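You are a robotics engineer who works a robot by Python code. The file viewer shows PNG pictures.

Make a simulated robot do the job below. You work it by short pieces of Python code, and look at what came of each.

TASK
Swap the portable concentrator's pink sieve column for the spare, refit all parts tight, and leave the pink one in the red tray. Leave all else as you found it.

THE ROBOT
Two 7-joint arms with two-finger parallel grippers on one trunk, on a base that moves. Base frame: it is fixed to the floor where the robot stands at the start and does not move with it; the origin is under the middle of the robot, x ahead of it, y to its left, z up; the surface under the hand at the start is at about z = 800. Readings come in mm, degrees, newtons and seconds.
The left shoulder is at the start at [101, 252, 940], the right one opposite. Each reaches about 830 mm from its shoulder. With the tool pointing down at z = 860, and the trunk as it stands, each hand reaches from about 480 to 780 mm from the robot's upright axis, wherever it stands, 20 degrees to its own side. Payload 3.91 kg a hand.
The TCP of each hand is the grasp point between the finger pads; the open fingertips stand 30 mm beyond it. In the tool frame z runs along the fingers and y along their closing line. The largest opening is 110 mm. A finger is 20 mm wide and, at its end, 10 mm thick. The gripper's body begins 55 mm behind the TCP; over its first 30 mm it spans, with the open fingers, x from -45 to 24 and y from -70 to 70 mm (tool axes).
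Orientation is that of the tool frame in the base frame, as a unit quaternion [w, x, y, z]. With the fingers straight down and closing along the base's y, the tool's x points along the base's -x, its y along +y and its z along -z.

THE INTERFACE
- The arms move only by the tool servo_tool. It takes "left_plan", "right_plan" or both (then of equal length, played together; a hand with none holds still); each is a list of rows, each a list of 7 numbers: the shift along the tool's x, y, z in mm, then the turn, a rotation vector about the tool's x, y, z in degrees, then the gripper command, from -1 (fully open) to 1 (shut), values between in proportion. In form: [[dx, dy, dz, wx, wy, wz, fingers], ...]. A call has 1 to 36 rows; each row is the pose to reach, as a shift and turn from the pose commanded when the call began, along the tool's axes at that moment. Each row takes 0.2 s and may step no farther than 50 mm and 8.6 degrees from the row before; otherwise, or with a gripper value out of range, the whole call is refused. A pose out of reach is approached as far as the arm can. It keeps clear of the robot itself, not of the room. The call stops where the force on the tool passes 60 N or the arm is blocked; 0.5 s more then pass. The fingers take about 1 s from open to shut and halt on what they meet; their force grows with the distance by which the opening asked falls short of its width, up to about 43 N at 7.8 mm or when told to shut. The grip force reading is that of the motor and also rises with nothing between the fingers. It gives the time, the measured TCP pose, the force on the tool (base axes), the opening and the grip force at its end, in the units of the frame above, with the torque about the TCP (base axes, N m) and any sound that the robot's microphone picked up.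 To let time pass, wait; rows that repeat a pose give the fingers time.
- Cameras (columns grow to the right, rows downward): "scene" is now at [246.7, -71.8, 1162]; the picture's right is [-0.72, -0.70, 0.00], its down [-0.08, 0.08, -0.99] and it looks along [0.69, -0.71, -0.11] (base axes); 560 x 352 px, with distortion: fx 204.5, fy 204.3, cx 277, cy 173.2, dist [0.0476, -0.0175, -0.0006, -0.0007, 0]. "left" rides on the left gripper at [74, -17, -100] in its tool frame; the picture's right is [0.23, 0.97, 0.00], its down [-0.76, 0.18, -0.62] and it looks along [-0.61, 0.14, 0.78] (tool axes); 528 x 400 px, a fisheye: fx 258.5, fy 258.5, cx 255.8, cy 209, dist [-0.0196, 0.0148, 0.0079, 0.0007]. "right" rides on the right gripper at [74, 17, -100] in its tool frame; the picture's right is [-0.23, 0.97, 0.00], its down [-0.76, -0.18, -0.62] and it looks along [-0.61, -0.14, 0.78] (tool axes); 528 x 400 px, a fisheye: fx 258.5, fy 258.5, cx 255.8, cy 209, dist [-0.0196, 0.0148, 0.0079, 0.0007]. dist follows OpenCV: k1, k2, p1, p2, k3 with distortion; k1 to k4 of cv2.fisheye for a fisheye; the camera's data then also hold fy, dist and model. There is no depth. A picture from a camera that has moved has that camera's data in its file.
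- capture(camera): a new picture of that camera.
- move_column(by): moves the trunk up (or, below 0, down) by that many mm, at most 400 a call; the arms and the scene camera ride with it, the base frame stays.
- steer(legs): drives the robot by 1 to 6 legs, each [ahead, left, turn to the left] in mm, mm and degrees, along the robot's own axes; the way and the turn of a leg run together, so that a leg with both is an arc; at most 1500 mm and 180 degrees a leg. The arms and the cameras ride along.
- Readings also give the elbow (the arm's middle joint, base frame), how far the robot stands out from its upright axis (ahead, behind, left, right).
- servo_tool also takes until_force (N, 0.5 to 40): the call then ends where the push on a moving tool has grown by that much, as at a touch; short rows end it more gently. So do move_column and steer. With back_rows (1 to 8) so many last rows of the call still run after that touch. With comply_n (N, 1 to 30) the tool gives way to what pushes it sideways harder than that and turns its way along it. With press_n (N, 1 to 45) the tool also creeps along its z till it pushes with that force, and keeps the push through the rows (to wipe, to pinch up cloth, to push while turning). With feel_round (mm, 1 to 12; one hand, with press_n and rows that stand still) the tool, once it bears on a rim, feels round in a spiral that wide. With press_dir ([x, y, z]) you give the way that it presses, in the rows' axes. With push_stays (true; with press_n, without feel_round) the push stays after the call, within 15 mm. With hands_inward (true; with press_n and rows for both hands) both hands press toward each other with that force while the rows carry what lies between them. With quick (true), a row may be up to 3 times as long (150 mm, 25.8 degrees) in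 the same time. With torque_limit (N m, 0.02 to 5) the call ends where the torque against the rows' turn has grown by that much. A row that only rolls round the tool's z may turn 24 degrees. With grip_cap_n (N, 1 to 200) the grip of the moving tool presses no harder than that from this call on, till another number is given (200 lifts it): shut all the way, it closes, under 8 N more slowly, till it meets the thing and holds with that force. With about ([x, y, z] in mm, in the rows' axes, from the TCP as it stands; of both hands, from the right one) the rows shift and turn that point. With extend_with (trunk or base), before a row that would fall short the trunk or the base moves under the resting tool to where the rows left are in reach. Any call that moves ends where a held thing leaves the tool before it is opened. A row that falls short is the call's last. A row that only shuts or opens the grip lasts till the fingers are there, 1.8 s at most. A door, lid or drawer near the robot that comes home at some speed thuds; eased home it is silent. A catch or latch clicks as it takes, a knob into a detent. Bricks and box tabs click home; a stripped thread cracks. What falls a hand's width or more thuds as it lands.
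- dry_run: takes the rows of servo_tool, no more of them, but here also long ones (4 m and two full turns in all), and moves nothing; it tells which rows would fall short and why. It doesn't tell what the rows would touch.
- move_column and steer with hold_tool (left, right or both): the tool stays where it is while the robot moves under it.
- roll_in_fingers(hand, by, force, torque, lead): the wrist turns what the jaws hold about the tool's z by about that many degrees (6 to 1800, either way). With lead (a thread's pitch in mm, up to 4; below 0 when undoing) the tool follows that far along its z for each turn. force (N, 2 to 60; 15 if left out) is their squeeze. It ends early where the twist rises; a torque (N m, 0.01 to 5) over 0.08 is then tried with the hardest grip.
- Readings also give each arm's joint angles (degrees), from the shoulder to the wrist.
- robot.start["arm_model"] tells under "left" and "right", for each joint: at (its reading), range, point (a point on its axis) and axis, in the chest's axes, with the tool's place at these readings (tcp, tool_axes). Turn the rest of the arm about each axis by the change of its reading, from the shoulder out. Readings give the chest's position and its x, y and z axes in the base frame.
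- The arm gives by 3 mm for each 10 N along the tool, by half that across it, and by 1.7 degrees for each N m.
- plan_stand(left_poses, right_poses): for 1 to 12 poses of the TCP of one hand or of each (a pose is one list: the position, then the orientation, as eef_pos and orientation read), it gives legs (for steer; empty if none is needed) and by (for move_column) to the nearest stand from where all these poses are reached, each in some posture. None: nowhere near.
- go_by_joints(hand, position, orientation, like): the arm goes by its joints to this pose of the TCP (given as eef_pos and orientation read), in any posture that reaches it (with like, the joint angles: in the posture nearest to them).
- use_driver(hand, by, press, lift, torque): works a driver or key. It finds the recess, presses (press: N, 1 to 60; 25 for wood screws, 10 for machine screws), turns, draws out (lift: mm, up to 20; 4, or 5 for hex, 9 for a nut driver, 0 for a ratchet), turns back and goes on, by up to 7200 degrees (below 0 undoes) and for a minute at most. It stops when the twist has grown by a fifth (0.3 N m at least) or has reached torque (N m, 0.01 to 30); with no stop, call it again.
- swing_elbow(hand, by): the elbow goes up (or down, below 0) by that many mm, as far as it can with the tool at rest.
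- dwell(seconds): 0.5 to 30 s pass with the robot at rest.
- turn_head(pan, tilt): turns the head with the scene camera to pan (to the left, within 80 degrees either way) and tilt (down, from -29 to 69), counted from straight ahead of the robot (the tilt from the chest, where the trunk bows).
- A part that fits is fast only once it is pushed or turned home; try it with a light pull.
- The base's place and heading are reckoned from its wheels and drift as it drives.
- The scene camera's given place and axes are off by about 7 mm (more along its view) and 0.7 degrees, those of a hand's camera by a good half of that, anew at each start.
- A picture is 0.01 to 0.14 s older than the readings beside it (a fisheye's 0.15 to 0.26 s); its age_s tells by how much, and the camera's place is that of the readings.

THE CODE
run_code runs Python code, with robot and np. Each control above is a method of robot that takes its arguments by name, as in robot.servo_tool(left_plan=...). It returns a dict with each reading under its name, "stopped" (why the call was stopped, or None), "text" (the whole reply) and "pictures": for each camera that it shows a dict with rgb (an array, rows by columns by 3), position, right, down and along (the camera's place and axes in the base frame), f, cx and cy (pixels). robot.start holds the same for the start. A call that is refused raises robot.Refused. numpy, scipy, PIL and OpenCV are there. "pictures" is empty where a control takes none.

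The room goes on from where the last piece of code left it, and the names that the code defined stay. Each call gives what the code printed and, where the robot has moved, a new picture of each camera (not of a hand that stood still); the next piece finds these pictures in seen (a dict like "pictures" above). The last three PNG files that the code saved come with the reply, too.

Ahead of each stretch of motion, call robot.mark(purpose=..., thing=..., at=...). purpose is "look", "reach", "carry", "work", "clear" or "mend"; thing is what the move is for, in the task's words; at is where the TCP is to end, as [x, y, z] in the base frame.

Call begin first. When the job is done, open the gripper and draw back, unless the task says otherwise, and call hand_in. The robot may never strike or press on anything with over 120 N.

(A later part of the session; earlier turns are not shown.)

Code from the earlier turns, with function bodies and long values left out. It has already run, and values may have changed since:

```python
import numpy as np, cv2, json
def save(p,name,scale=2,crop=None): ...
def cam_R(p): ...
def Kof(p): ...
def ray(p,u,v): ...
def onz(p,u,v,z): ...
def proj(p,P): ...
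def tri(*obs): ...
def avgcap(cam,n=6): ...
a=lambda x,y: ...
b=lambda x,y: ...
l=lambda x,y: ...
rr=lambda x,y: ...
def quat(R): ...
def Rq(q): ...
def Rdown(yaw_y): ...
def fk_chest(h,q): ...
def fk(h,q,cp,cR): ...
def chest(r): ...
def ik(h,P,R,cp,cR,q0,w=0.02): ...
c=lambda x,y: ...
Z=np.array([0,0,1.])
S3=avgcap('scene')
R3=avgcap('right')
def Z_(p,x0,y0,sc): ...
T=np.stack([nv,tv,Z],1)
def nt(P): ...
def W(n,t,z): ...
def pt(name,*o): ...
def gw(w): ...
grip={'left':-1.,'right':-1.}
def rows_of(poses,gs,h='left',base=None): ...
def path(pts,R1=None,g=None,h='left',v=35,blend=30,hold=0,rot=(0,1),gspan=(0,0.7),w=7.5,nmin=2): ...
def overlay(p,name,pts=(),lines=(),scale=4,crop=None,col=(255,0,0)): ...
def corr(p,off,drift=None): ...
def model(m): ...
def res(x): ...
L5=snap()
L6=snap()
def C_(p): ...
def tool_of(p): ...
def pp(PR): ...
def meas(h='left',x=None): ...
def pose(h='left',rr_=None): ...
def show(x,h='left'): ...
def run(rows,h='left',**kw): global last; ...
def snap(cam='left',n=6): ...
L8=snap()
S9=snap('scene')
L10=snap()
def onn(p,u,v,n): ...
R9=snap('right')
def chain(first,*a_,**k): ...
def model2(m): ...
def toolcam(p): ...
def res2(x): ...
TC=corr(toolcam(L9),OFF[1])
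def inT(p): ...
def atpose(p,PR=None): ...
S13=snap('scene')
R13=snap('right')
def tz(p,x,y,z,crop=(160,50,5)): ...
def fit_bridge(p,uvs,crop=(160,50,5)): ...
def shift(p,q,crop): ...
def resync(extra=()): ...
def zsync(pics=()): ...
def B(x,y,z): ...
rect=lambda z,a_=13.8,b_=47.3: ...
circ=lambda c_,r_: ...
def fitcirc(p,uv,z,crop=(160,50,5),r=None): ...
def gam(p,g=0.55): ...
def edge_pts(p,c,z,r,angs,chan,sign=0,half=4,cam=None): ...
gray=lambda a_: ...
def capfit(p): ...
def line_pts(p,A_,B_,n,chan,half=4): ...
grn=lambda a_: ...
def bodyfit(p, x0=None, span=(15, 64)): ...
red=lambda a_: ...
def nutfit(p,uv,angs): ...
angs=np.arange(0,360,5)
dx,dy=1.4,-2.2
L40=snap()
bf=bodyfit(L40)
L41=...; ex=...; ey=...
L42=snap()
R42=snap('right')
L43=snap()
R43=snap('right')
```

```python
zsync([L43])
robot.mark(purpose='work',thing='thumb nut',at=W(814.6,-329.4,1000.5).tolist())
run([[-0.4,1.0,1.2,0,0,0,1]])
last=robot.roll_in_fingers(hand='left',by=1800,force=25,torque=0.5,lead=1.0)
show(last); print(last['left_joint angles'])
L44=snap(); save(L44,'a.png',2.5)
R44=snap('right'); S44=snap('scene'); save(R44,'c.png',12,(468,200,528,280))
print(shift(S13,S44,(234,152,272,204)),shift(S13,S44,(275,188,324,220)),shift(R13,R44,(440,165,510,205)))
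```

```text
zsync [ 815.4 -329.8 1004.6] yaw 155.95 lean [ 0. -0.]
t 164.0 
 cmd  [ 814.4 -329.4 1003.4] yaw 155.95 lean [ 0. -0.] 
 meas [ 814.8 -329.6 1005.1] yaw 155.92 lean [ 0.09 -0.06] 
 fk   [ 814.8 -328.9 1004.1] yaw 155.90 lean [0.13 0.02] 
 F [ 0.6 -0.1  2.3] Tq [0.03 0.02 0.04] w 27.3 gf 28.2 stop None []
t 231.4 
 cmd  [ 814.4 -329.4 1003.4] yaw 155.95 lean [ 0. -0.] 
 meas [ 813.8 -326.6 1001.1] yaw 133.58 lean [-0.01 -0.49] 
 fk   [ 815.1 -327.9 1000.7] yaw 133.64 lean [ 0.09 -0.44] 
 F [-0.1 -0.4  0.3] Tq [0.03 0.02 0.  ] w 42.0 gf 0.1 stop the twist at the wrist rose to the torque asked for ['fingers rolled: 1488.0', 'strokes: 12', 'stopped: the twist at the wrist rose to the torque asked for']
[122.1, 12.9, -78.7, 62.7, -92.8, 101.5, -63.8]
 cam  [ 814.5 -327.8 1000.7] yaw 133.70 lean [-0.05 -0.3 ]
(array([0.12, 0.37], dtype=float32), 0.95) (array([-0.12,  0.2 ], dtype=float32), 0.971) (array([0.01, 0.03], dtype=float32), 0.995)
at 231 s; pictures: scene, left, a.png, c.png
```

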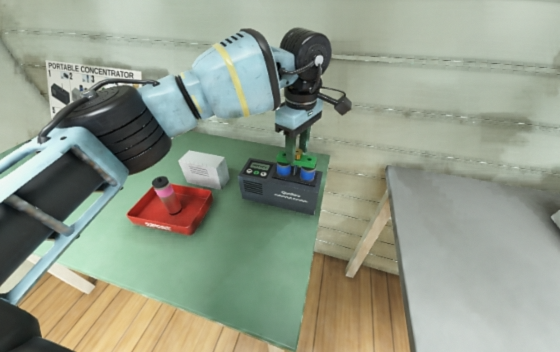

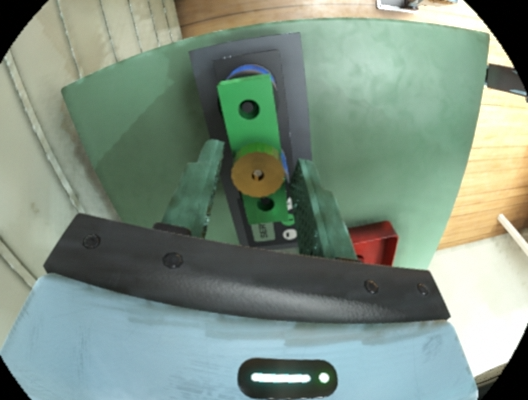

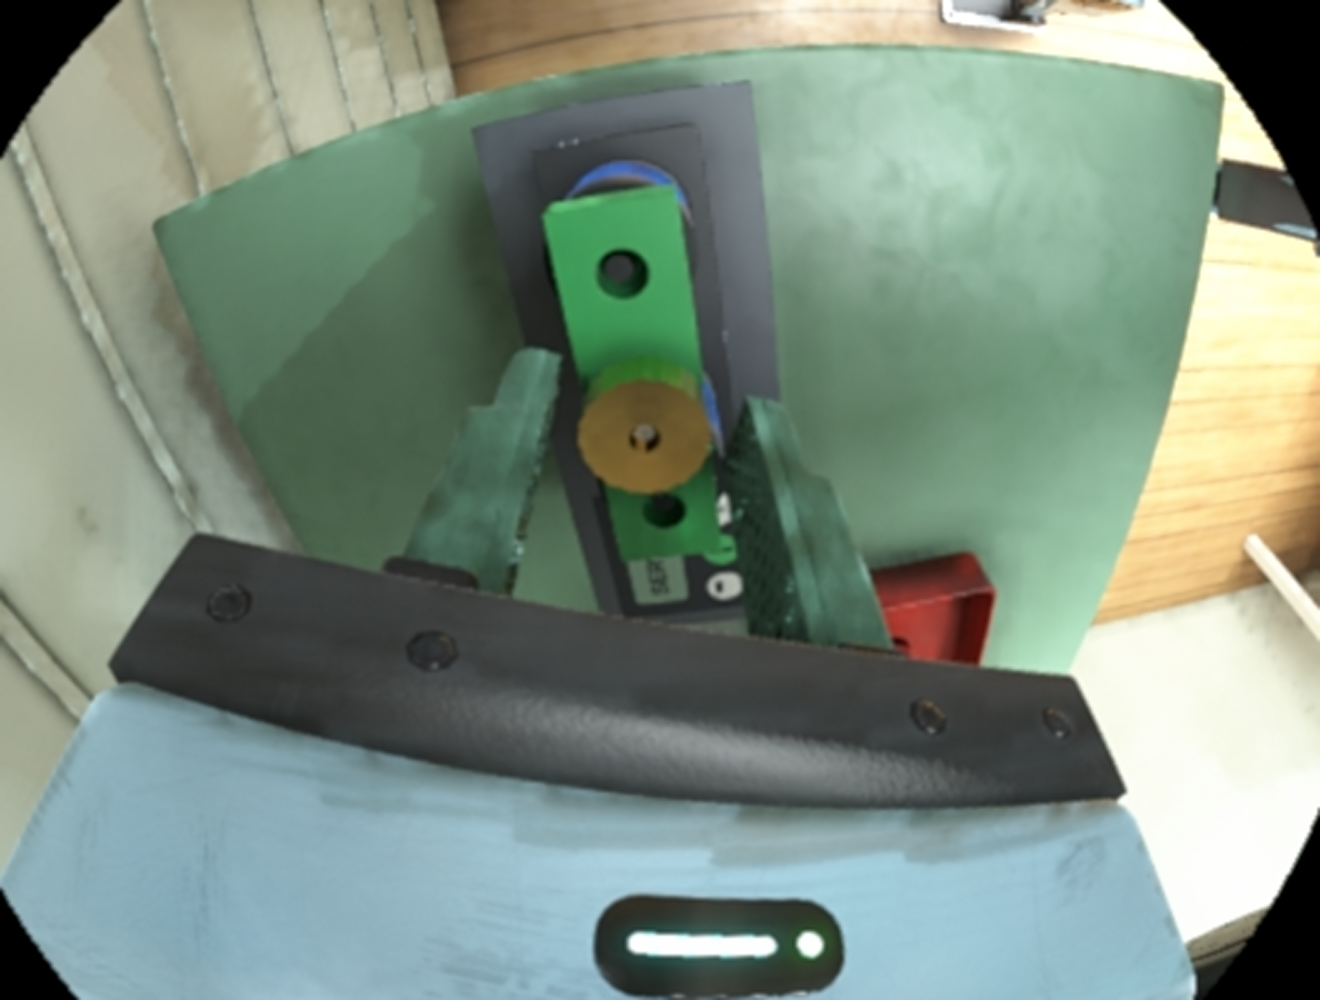

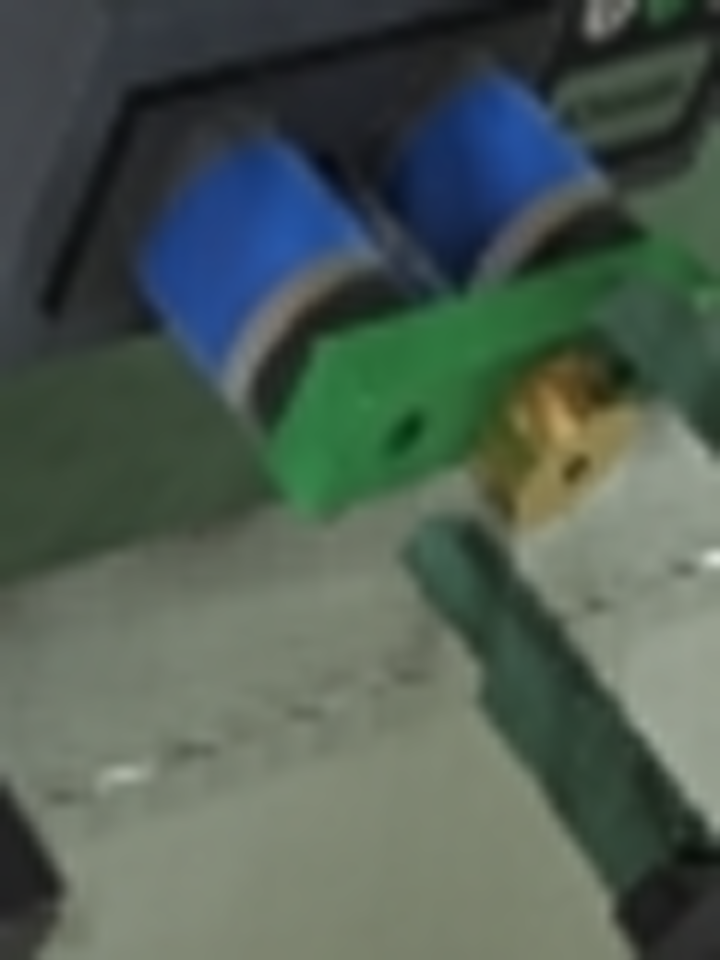

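```python
print(nutfit(L44,(488,624),angs))
resync([L44]); grip['left']=gw(42)
robot.mark(purpose='reach',thing='concentrator cover',at=W(825.1,-39.6,886).tolist())
P0=pose()[0]
rows=path([P0+Z*45,W(825.1,-39.6,1035),W(825.1,-39.6,892)],Rdown(156.75),g=gw(80),gspan=(0.1,0.6),rot=(0.08,0.6),blend=[25,80],v=32)
e=np.array(rows[-1]); dz=pose()[1].T@-Z
for d in (3.5,5.5,6): rows.append((e+np.r_[dz*d,0,0,0,0]).tolist())
print(len(rows),robot.dry_run(left_plan=rows)['text'])
run(rows,grip_cap_n=200)
L45=snap(); save(L45,'a.png',5,(190,10,400,130)); save(L10,'b.png',5,(190,10,400,130))
S45=snap('scene'); R45=snap('right'); save(np.hstack([S9['rgb'][135:200,265:330],S45['rgb'][135:200,265:330]]),'c.png',10)
print(shift(R9,R45,(503,226,525,248)),shift(R9,R45,(440,165,510,205)))
```

```text
(array([ 2.29, -0.72, 14.75]), np.float64(0.13))
resync [ 814.5 -327.4 1000.8] yaw 133.64 lean [ 0.01 -0.41]
19 every row is in reach
t 235.3 
 cmd  [825.1 -39.6 886. ] yaw 156.75 lean [-0.  0.] 
 meas [824.  -39.3 885.8] yaw 157.00 lean [-0.06 -0.09] 
 fk   [824.9 -39.1 886.1] yaw 157.09 lean [-0.08 -0.12] 
 F [-0.4 -0.1 -0.9] Tq [-0.01 -0.02 -0.01] w 81.3 gf 0.1 stop None []
 cam  [824.3 -39.6 887.4] yaw 157.08 lean [-0.12 -0.06]
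(array([ 0.17, -0.36], dtype=float32), 0.908) (array([-0.07, -0.03], dtype=float32), 0.992)
at 235 s; pictures: scene, left, a.png, b.png, c.png
```

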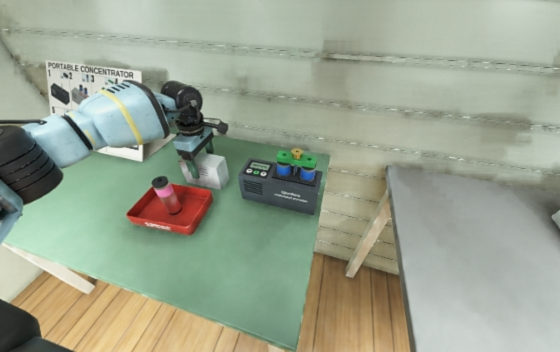

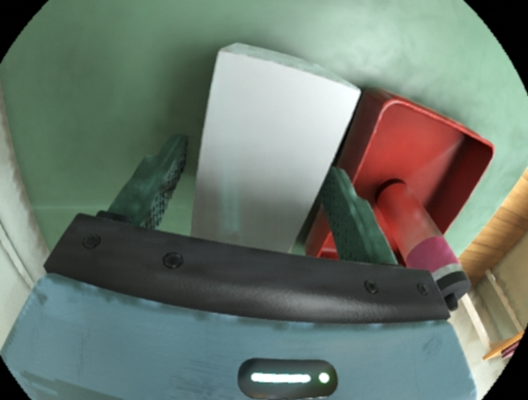

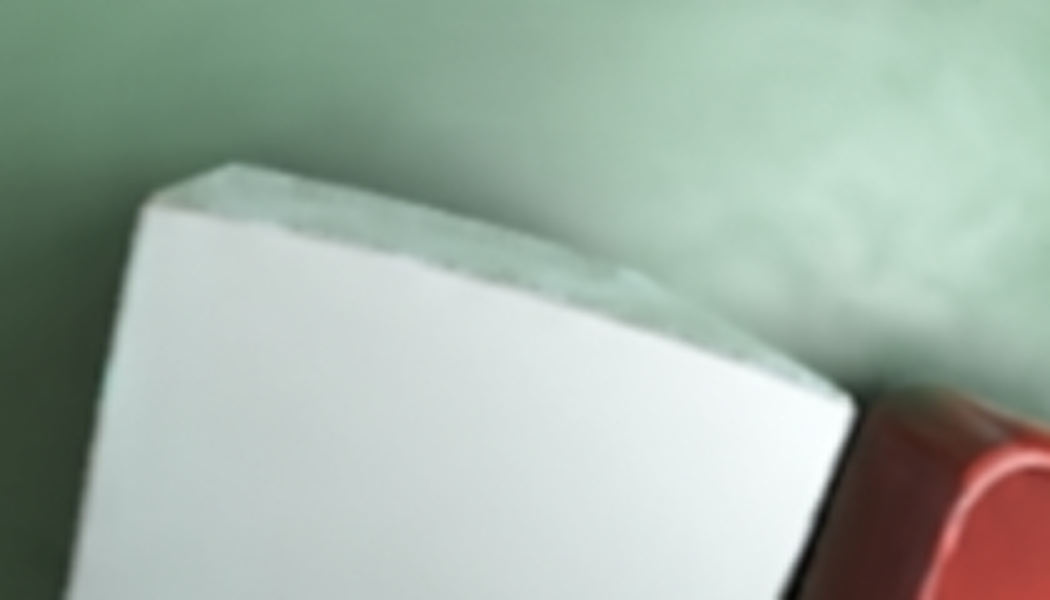

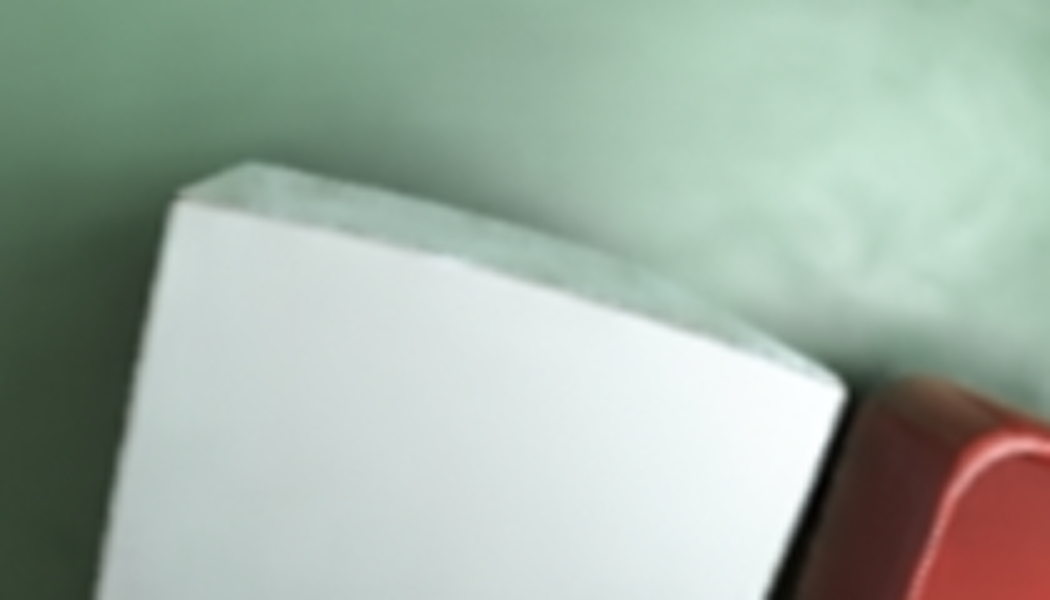

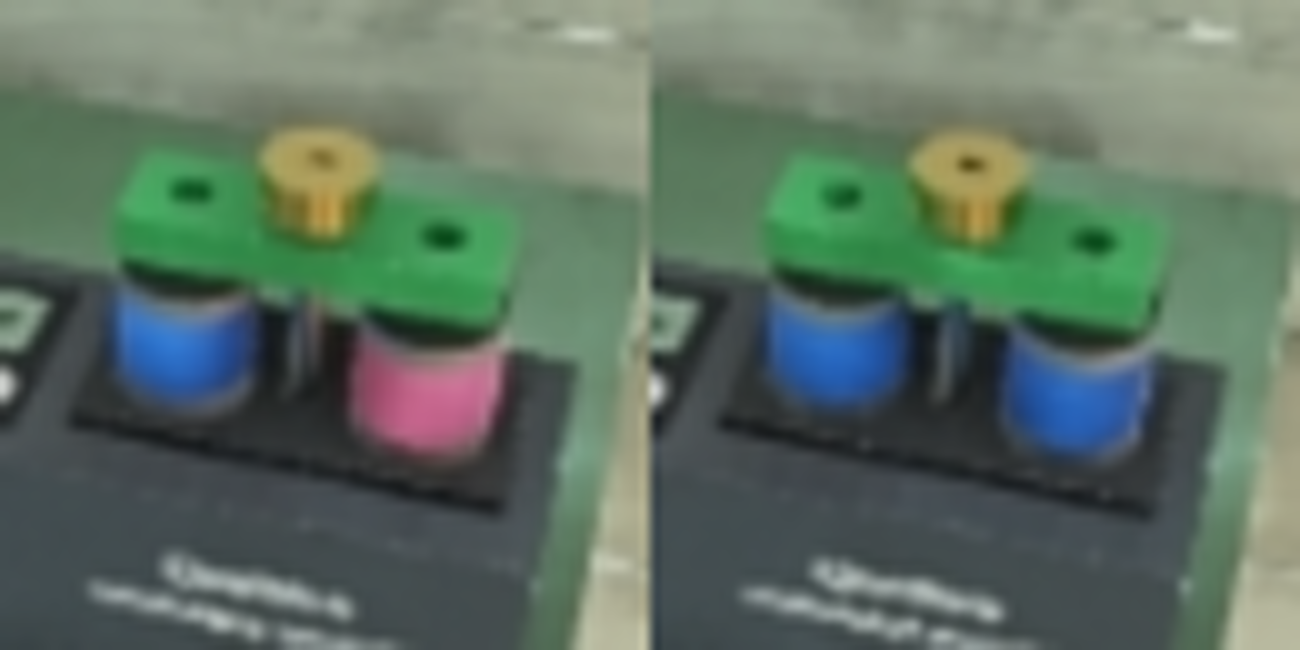

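```python
cr=(190,10,5)
A_,B_=tz(L45,143,205,-5,cr),tz(L45,858,405,-5,cr); A0,B0=tz(L10,173,195,1.7,cr),tz(L10,848,389,1.7,cr); print(A_,B_,A0,B0)
dy=float((A_[1]+B_[1]-A0[1]-B0[1])/2); dx=float((A_[0]+B_[0]-A0[0]-B0[0])/2); print(dx,dy)
resync([L45]); P0,R0_=pose(); P1=P0+R0_@np.array([dx,dy*.8,0])
run(rows_of([(P1,Rdown(156.8))]*3,[gw(66),1,1]))
robot.mark(purpose='carry',thing='concentrator cover',at=W(814.7,-329,986).tolist())
rows=path([P1+Z*190,W(816,-200,1125),W(814.7,-329,1125),W(814.7,-329,1000)],Rdown(156.2),blend=[70,30,32],v=30,hold=2,rot=(0.1,0.6))
print(len(rows),robot.dry_run(left_plan=rows)['text'])
run(rows)
L46=snap(); save(gam(L46,.8),'a.png',5,(190,10,400,130))
S46=snap('scene'); R46=snap('right'); save(gam(S46),'b.png',12,(260,135,335,205)); save(gam(R46),'c.png',12,(453,180,528,255))
```

```text
[ 61.9  -28.98  -5.  ] [61.53 25.89 -5.  ] [ 62.45 -27.76   1.7 ] [61.86 27.55  1.7 ]
-0.4466635443625151 -1.4431176744115497
resync [824.4 -39.3 886.4] yaw 157.05 lean [-0.09 -0.09]
t 236.4 
 cmd  [825.5 -38.9 886.4] yaw 156.80 lean [0. 0.] 
 meas [825.9 -39.5 887.3] yaw 156.49 lean [0.16 0.03] 
 fk   [825.6 -39.2 886.1] yaw 156.59 lean [ 0.19 -0.01] 
 F [0.2 0.3 0.1] Tq [ 0.05 -0.01  0.  ] w 55.4 gf 43.1 stop None []
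24 every row is in reach
t 241.3 
 cmd  [ 814.7 -329.  1000. ] yaw 156.20 lean [-0.  0.] 
 meas [ 813.1 -330.3  999.6] yaw 156.08 lean [0.38 0.15] 
 fk   [ 814.3 -330.5  998.2] yaw 156.05 lean [0.24 0.1 ] 
 F [-0.6 -0.4 -1.2] Tq [0.01 0.   0.  ] w 55.4 gf 43.8 stop None []
 cam  [ 814.  -330.4  999.2] yaw 156.16 lean [0.25 0.15]
at 241 s; pictures: scene, left, a.png, b.png, c.png
```

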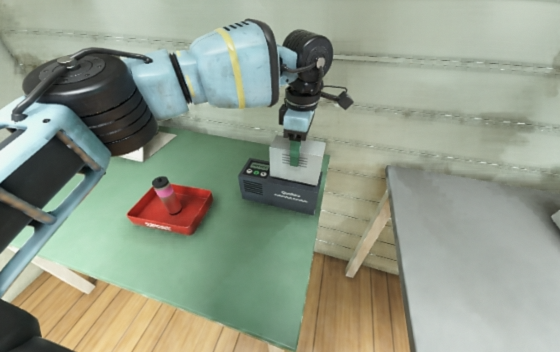

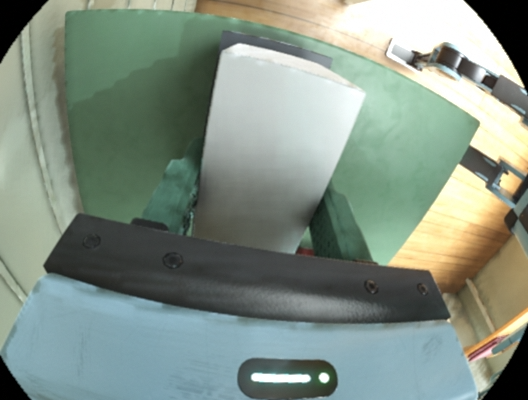

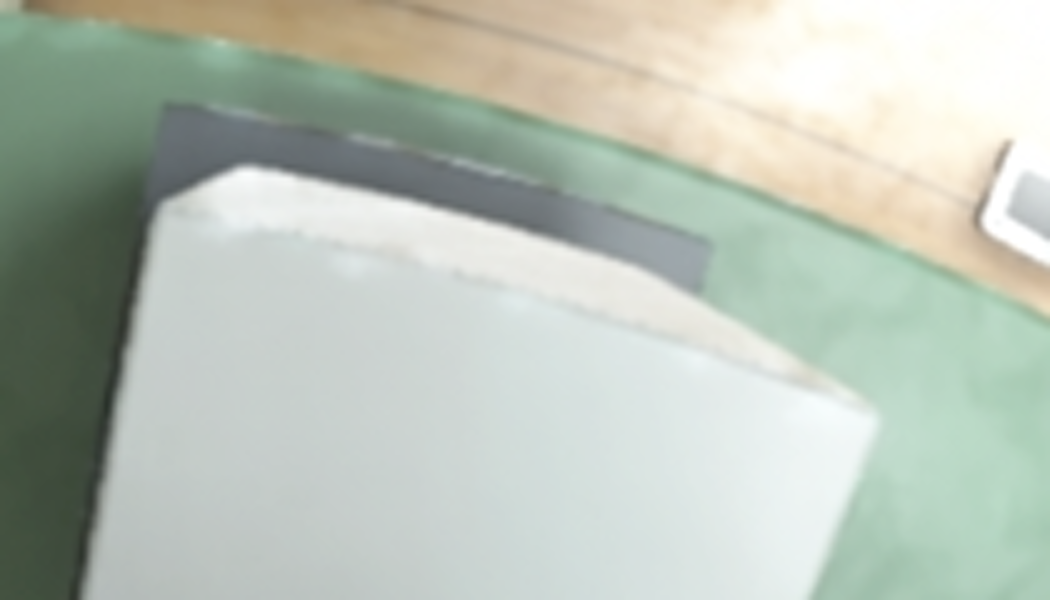

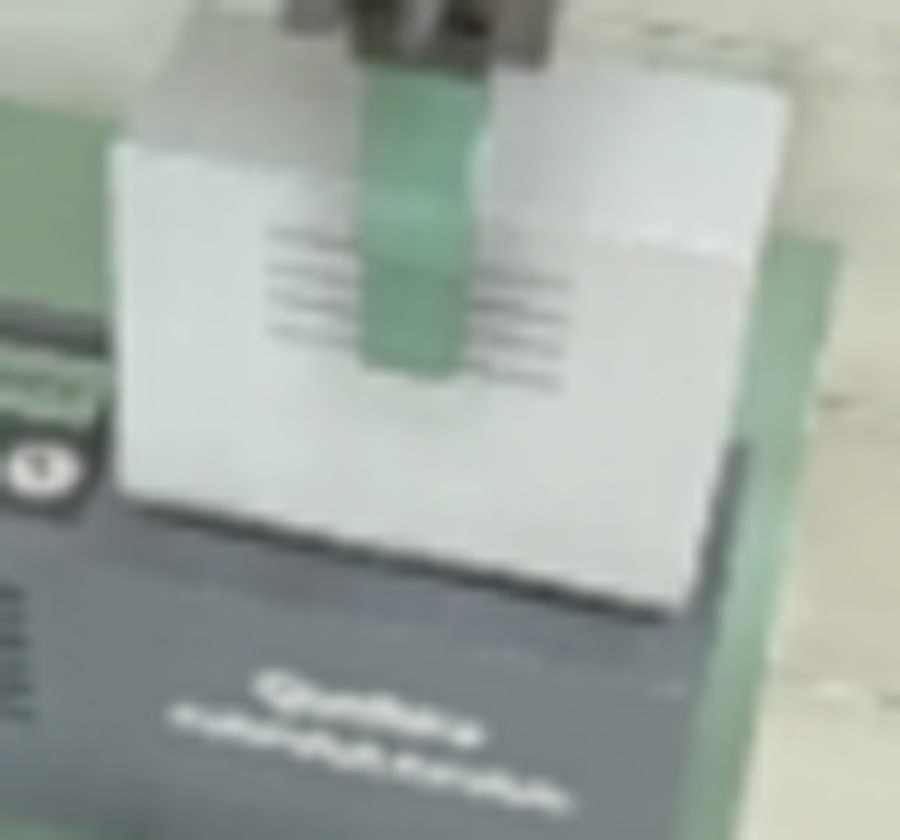

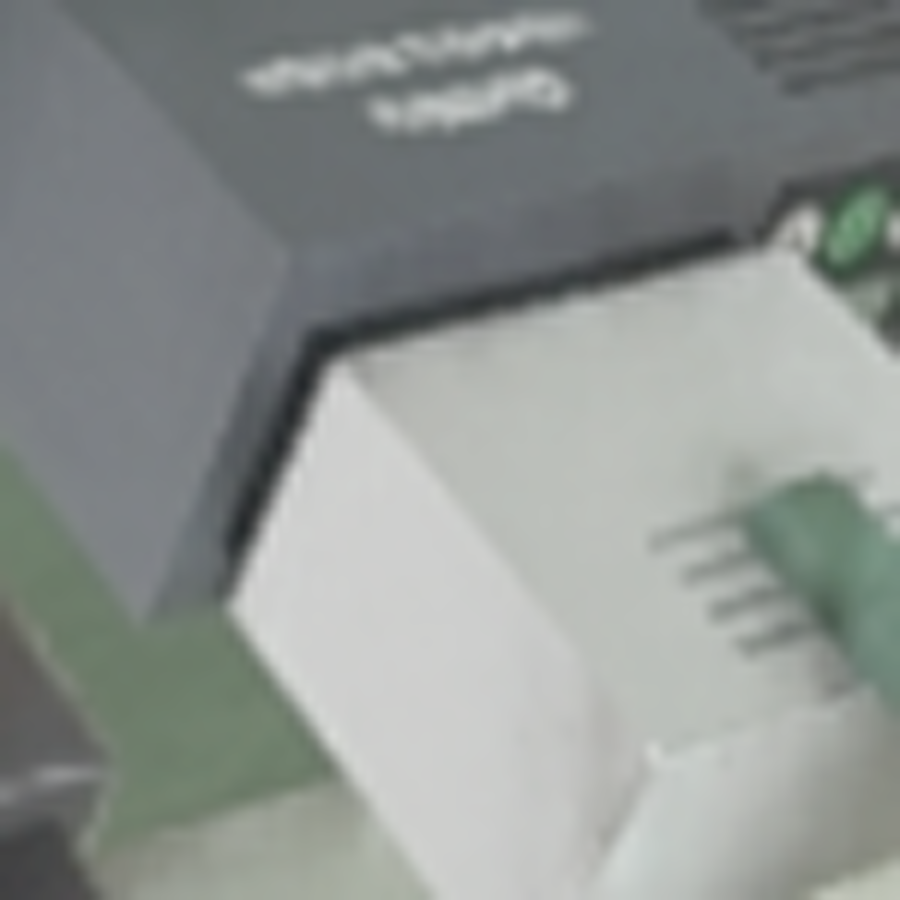

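```python
def fitline(U):
    c_=U.mean(0); d=np.linalg.svd(U-c_)[2][0]; return c_,d
def isect(l1,l2):
    t=np.linalg.solve(np.c_[l1[1],-l2[1]],l2[0]-l1[0]); return l1[0]+t[0]*l1[1]
def seg(p,A_,B_,z,n=20,half=2.0):
    A3,B3=tz(p,*A_,z,cr),tz(p,*B_,z,cr); U=line_pts(p,A3,B3,n,grn,half)
    return fitline(np.array([onz(TC,u,v,z)[:2] for u,v in U]))
def lerp(A_,B_,u): return tuple(np.array(A_)+(np.array(B_)-np.array(A_))*u)
def rel(p,zb,zc,bB,bF,bB2,bF2,cB,cF,tB,tF):
    e=seg(p,lerp(bB,bF,.05),lerp(bB,bF,.95),zb); s1=seg(p,lerp(bB,bB2,.2),bB2,zb); s2=seg(p,lerp(bF,bF2,.3),bF2,zb)
    nrm=np.array([e[1][1],-e[1][0]]); b1,b2=isect(e,(s1[0],nrm)),isect(e,(s2[0],nrm))
    ce=seg(p,lerp(cB,cF,.07),lerp(cB,cF,.93),zc); v1=seg(p,lerp(cB,tB,.2),lerp(cB,tB,.8),zc); v2=seg(p,lerp(cF,tF,.1),lerp(cF,tF,.9),zc)
    c1,c2=isect(ce,v1),isect(ce,v2)
    print('body',b1,b2,np.linalg.norm(b1-b2).round(2),'yaw',np.degrees(np.arctan2(*(b1-b2)*[1,-1])).round(2),'| cover',c1,c2,np.linalg.norm(c1-c2).round(2),'yaw',np.degrees(np.arctan2(*(c1-c2)*[1,-1])).round(2),'| body-cover',(b1+b2-c1-c2)/2,(b1+b2)/2-c1)
rel(L5,86,86,(180,88),(761,246),(155,190),(748,292),(262,156),(655,264),(198,189),(906,412))
rel(L6,86,86,(171,88),(750,243),(146,190),(738,290),(250,157),(640,260),(172,190),(886,405))
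rel(L8,102,93,(191,90),(726,234),(170,175),(712,282),(251,158),(621,257),(173,192),(843,385))
rel(L46,98.5,86,(164,102),(714,241),(140,200),(703,282),(243,165),(635,266),(157,203),(880,412))
```

```text
body [ 71.39 -39.23] [70.38 44.2 ] 83.43 yaw 0.69 | cover [ 63.43 -25.66] [62.56 31.42] 57.09 yaw 0.88 | body-cover [ 7.89 -0.4 ] [ 7.45 28.15]
body [ 71.07 -40.5 ] [70.21 43.  ] 83.5 yaw 0.59 | cover [ 63.22 -27.14] [62.54 29.34] 56.48 yaw 0.69 | body-cover [7.76 0.15] [ 7.42 28.39]
body [ 71.35 -39.78] [70.37 43.64] 83.42 yaw 0.67 | cover [ 62.29 -28.2 ] [62.   27.13] 55.33 yaw 0.3 | body-cover [8.71 2.47] [ 8.57 30.13]
body [ 68.44 -42.54] [68.72 41.31] 83.85 yaw -0.19 | cover [ 61.82 -28.33] [61.57 27.53] 55.86 yaw 0.26 | body-cover [ 6.89 -0.22] [ 6.76 27.71]
at 241 s; pictures: none, as the robot has not moved
```

```python
robot.mark(purpose='work',thing='concentrator cover',at=W(814.7,-329,986.5).tolist())
w_=[-0.1,0.1,-0.25]
run([[-1.1,0.1,d,*w_,1] for d in (1.5,3.5,5.5,7,8.5,10,11.5,13,14.5,16,18,20,22)],until_force=8)
L47=snap(); save(gam(L47,.8),'a.png',5,(190,10,400,130))
S47=snap('scene'); R47=snap('right'); save(gam(S47),'b.png',12,(260,135,335,205)); save(gam(R47),'c.png',12,(453,180,528,255))
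```

```text
!! stopped: CMD needs a resync
t 244.0 
 cmd  [ 814.6 -327.9  978. ] yaw 156.45 lean [-0.1 -0.1] 
 meas [ 814.1 -329.4  986.3] yaw 156.01 lean [ 0.09 -0.06] 
 fk   [ 815.9 -328.7  986.1] yaw 156.22 lean [0.15 0.  ] 
 F [ 1.8 -1.  -0.1] Tq [-0.42  0.17 -0.12] w 55.4 gf 42.8 stop stopped in row 11 (left hand): the force on the tool changed by as much as was asked; the commanded pose now lies on the row's line, as far along as the tool got ['heard: snap', "stopped in row 11 (left hand): the force on the tool changed by as much as was asked; the commanded pose now lies on the row's line, as far along as the tool got"]
 cam  [ 815.4 -329.6  986.5] yaw 156.16 lean [0.11 0.13]
at 244 s; pictures: scene, left, a.png, b.png, c.png
```

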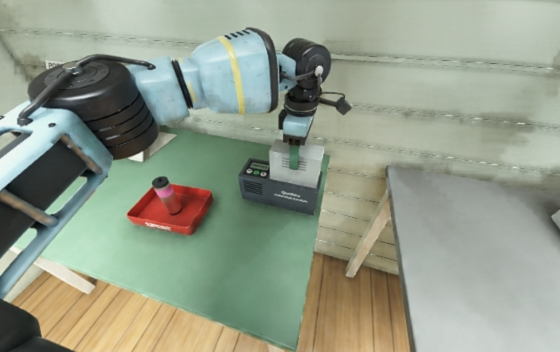

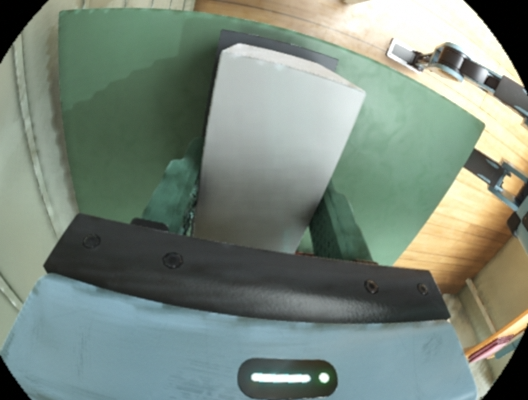

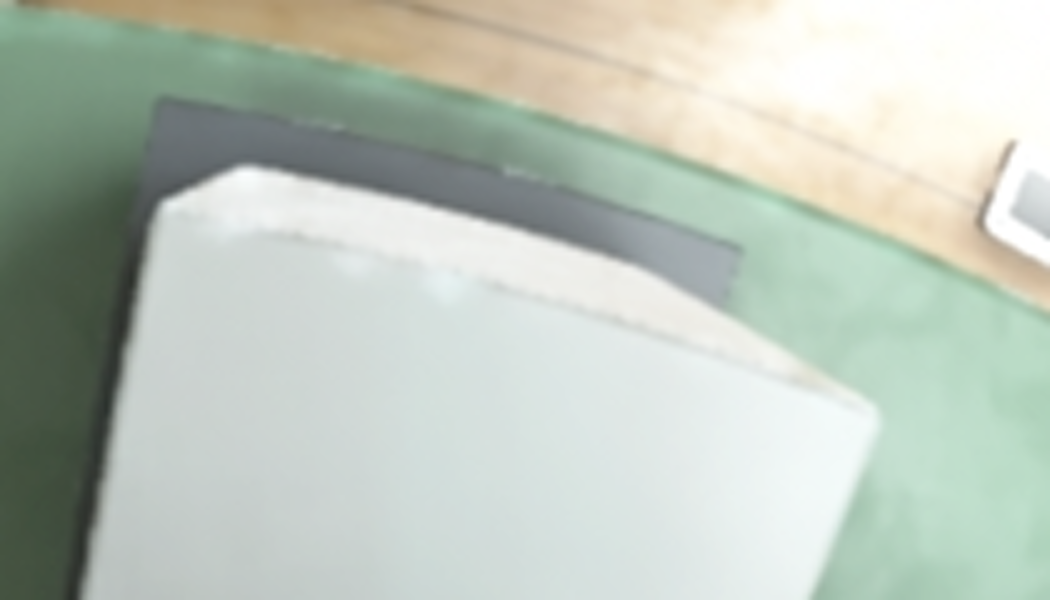

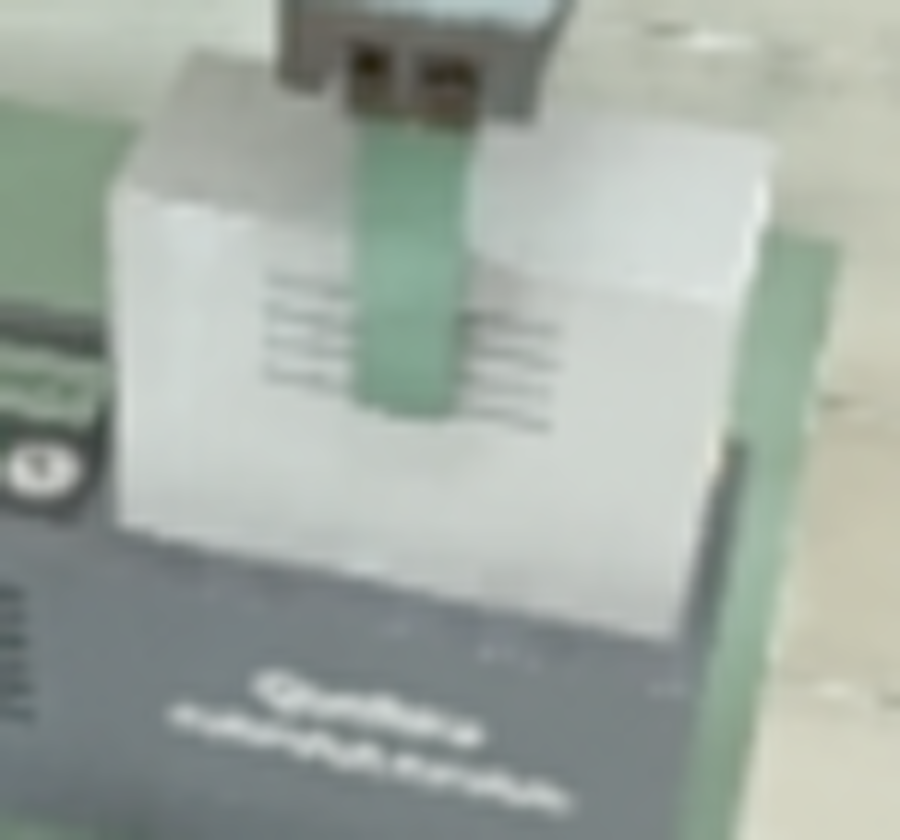

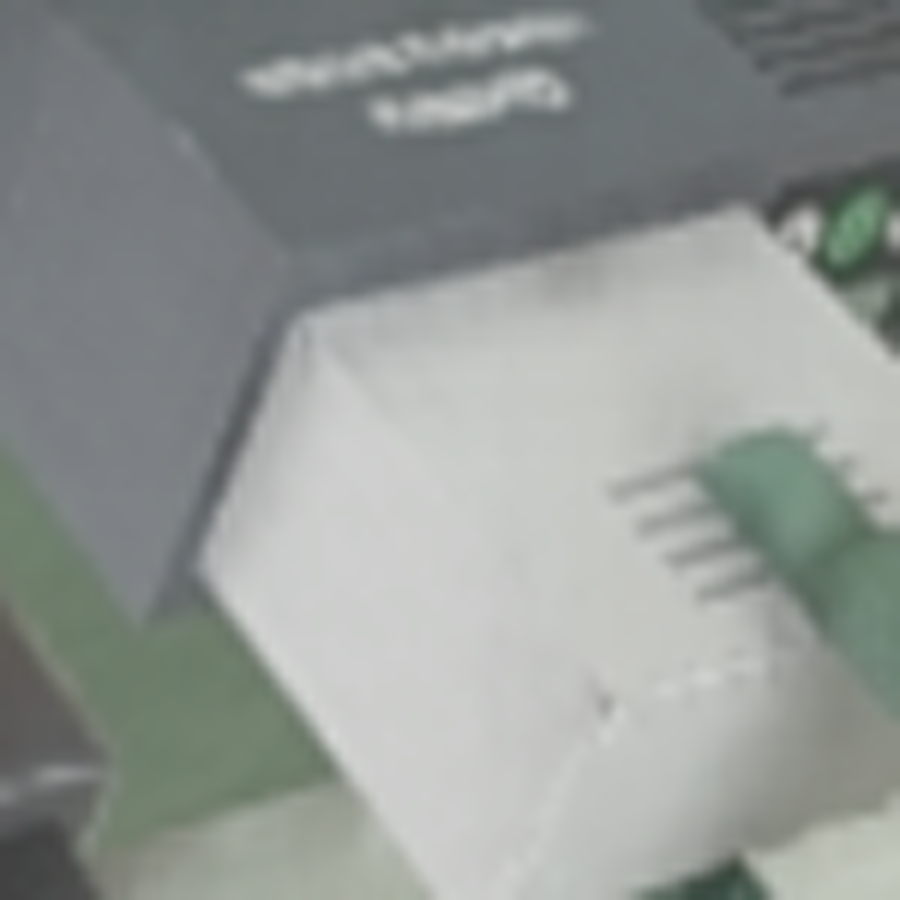

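```python
rel(L47,86,86,(157,96),(744,247),(134,200),(732,292),(243,165),(635,266),(157,203),(880,412))
resync([L47]); R0_=pose()[1]
w_=(R0_.T@(T@np.array([-0.15,0.08,-0.15]))).tolist(); sh=R0_.T@(T@np.array([0.2,-0.1,0]))
run([[float(sh[0]),float(sh[1]),-d,*w_,1] for d in (0.5,1.2,2,2,2,2)])
```

```text
body [ 69.5 -42.2] [69.67 42.02] 84.22 yaw -0.12 | cover [ 61.8  -28.27] [61.61 27.54] 55.81 yaw 0.2 | body-cover [7.88 0.28] [ 7.78 28.18]
resync [ 815.1 -329.2  986.3] yaw 156.13 lean [0.12 0.02]
t 245.3 
 cmd  [ 815.3 -329.3  988.3] yaw 155.98 lean [ 0.04 -0.13] 
 meas [ 814.  -329.4  986.3] yaw 156.01 lean [ 0.25 -0.04] 
 fk   [ 815.3 -327.3  987.5] yaw 156.22 lean [0.18 0.03] 
 F [ 3.4 -2.6 -5.3] Tq [-0.01 -0.02  0.02] w 55.4 gf 42.7 stop None []
at 245 s; pictures: scene
```

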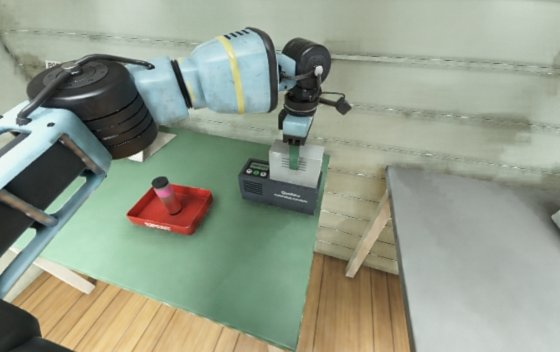

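```python
robot.mark(purpose='clear',thing='concentrator cover',at=W(700,-230,1110).tolist())
sh=(pose()[1].T@(T@np.array([0.5,-0.4,-2.3]))).tolist()
run([sh+[0,0,0,1],sh+[0,0,0,1],sh+[0,0,0,gw(84)]])
L48=snap(); print(last['left_gripper_width'])
if last['left_gripper_width']>70 and 'heard' not in last['text']:
    P0=pose()[0]
    run(path([P0+Z*85,W(700,-230,1110)],g=-1,gspan=(0.1,0.8),blend=35,v=28,hold=1))
S49=snap('scene'); R49=snap('right')
save(np.hstack([S3['rgb'][125:245,115:340],S49['rgb'][125:245,115:340]]),'a.png',3.2)
save(gam({'rgb':np.hstack([R3['rgb'][160:270,438:528],R49['rgb'][160:270,438:528]])}),'b.png',7)
print(shift(R3,R49,(468,200,510,262)),shift(R3,R49,(440,165,510,200)))
```

```text
t 246.3 
 cmd  [ 815.8 -329.7  986. ] yaw 155.98 lean [ 0.04 -0.13] 
 meas [ 814.2 -329.4  986.4] yaw 156.01 lean [ 0.09 -0.06] 
 fk   [ 814.2 -329.3  986.9] yaw 156.03 lean [0.09 0.09] 
 F [-0.  -0.3 -0.6] Tq [ 0.   -0.03 -0.04] w 83.7 gf 0.0 stop None []
 cam  [ 815.5 -329.4  986.6] yaw 156.15 lean [0.11 0.12]
83.7
t 248.9 
 cmd  [ 700. -230. 1110.] yaw 155.98 lean [ 0.04 -0.13] 
 meas [ 696.5 -231.  1112.3] yaw 156.17 lean [ 0.28 -0.19] 
 fk   [ 697.  -231.1 1112.8] yaw 156.06 lean [ 0.29 -0.16] 
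 F [-0.1  0.4 -0.3] Tq [-0.01  0.03 -0.01] w 109.5 gf 0.0 stop None []
(array([ 0.05, -0.71], dtype=float32), 0.838) (array([-0.08,  0.01], dtype=float32), 0.927)
at 249 s; pictures: scene, left, a.png, b.png
```

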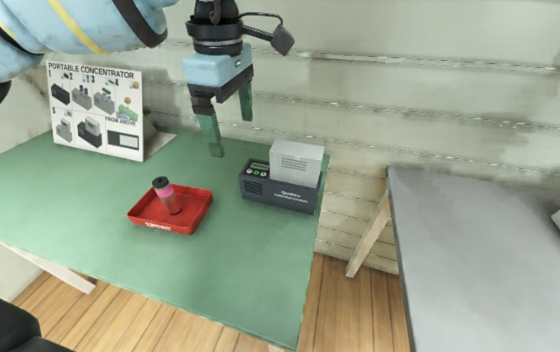

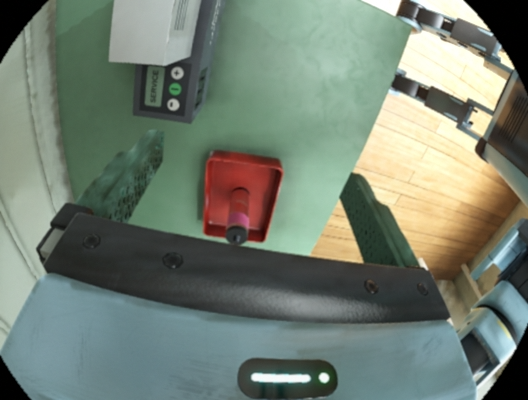

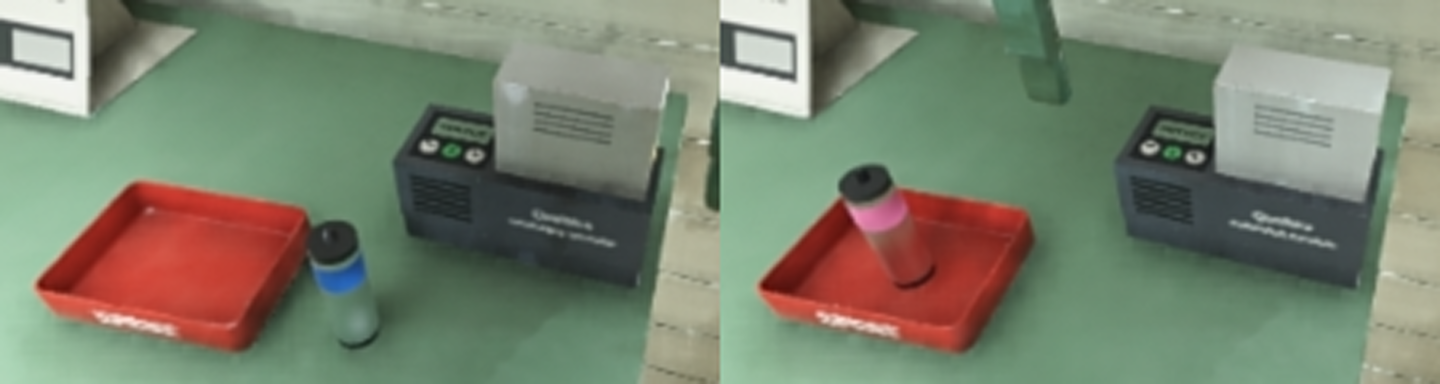

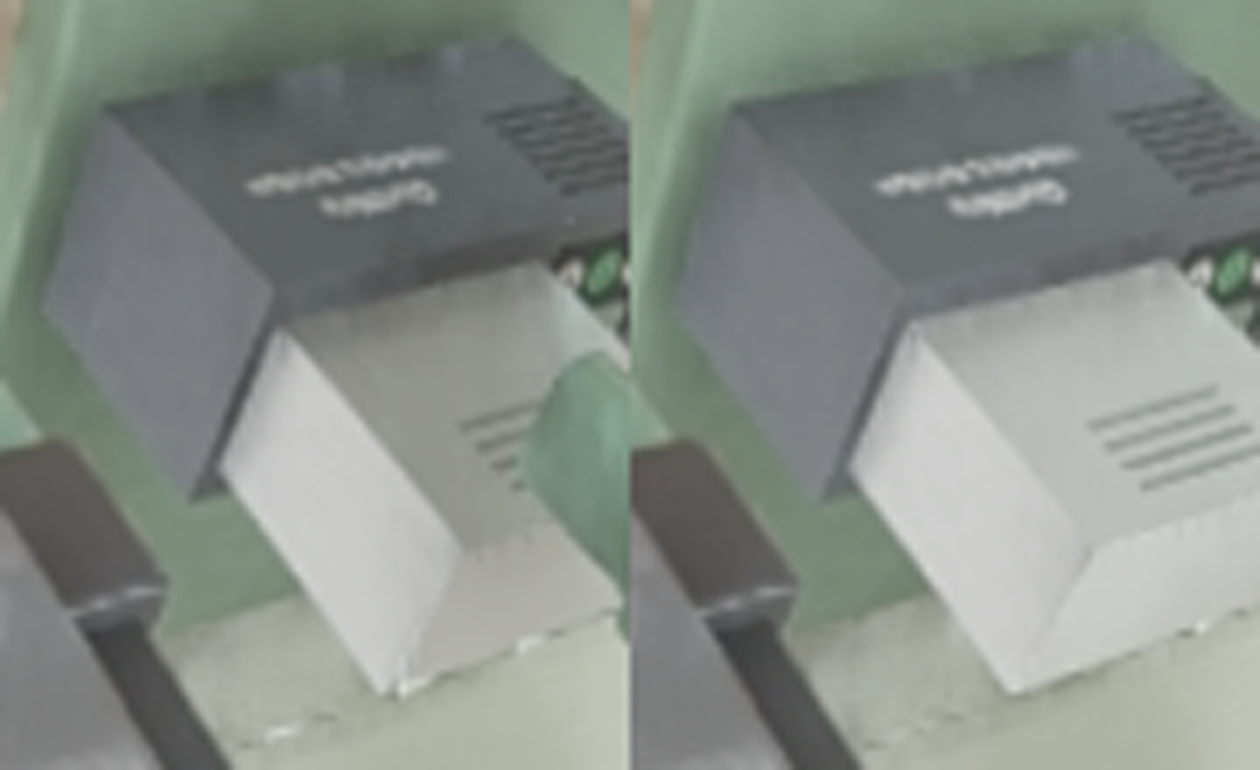

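Request:
hand_in()

```text
Handed in.
```

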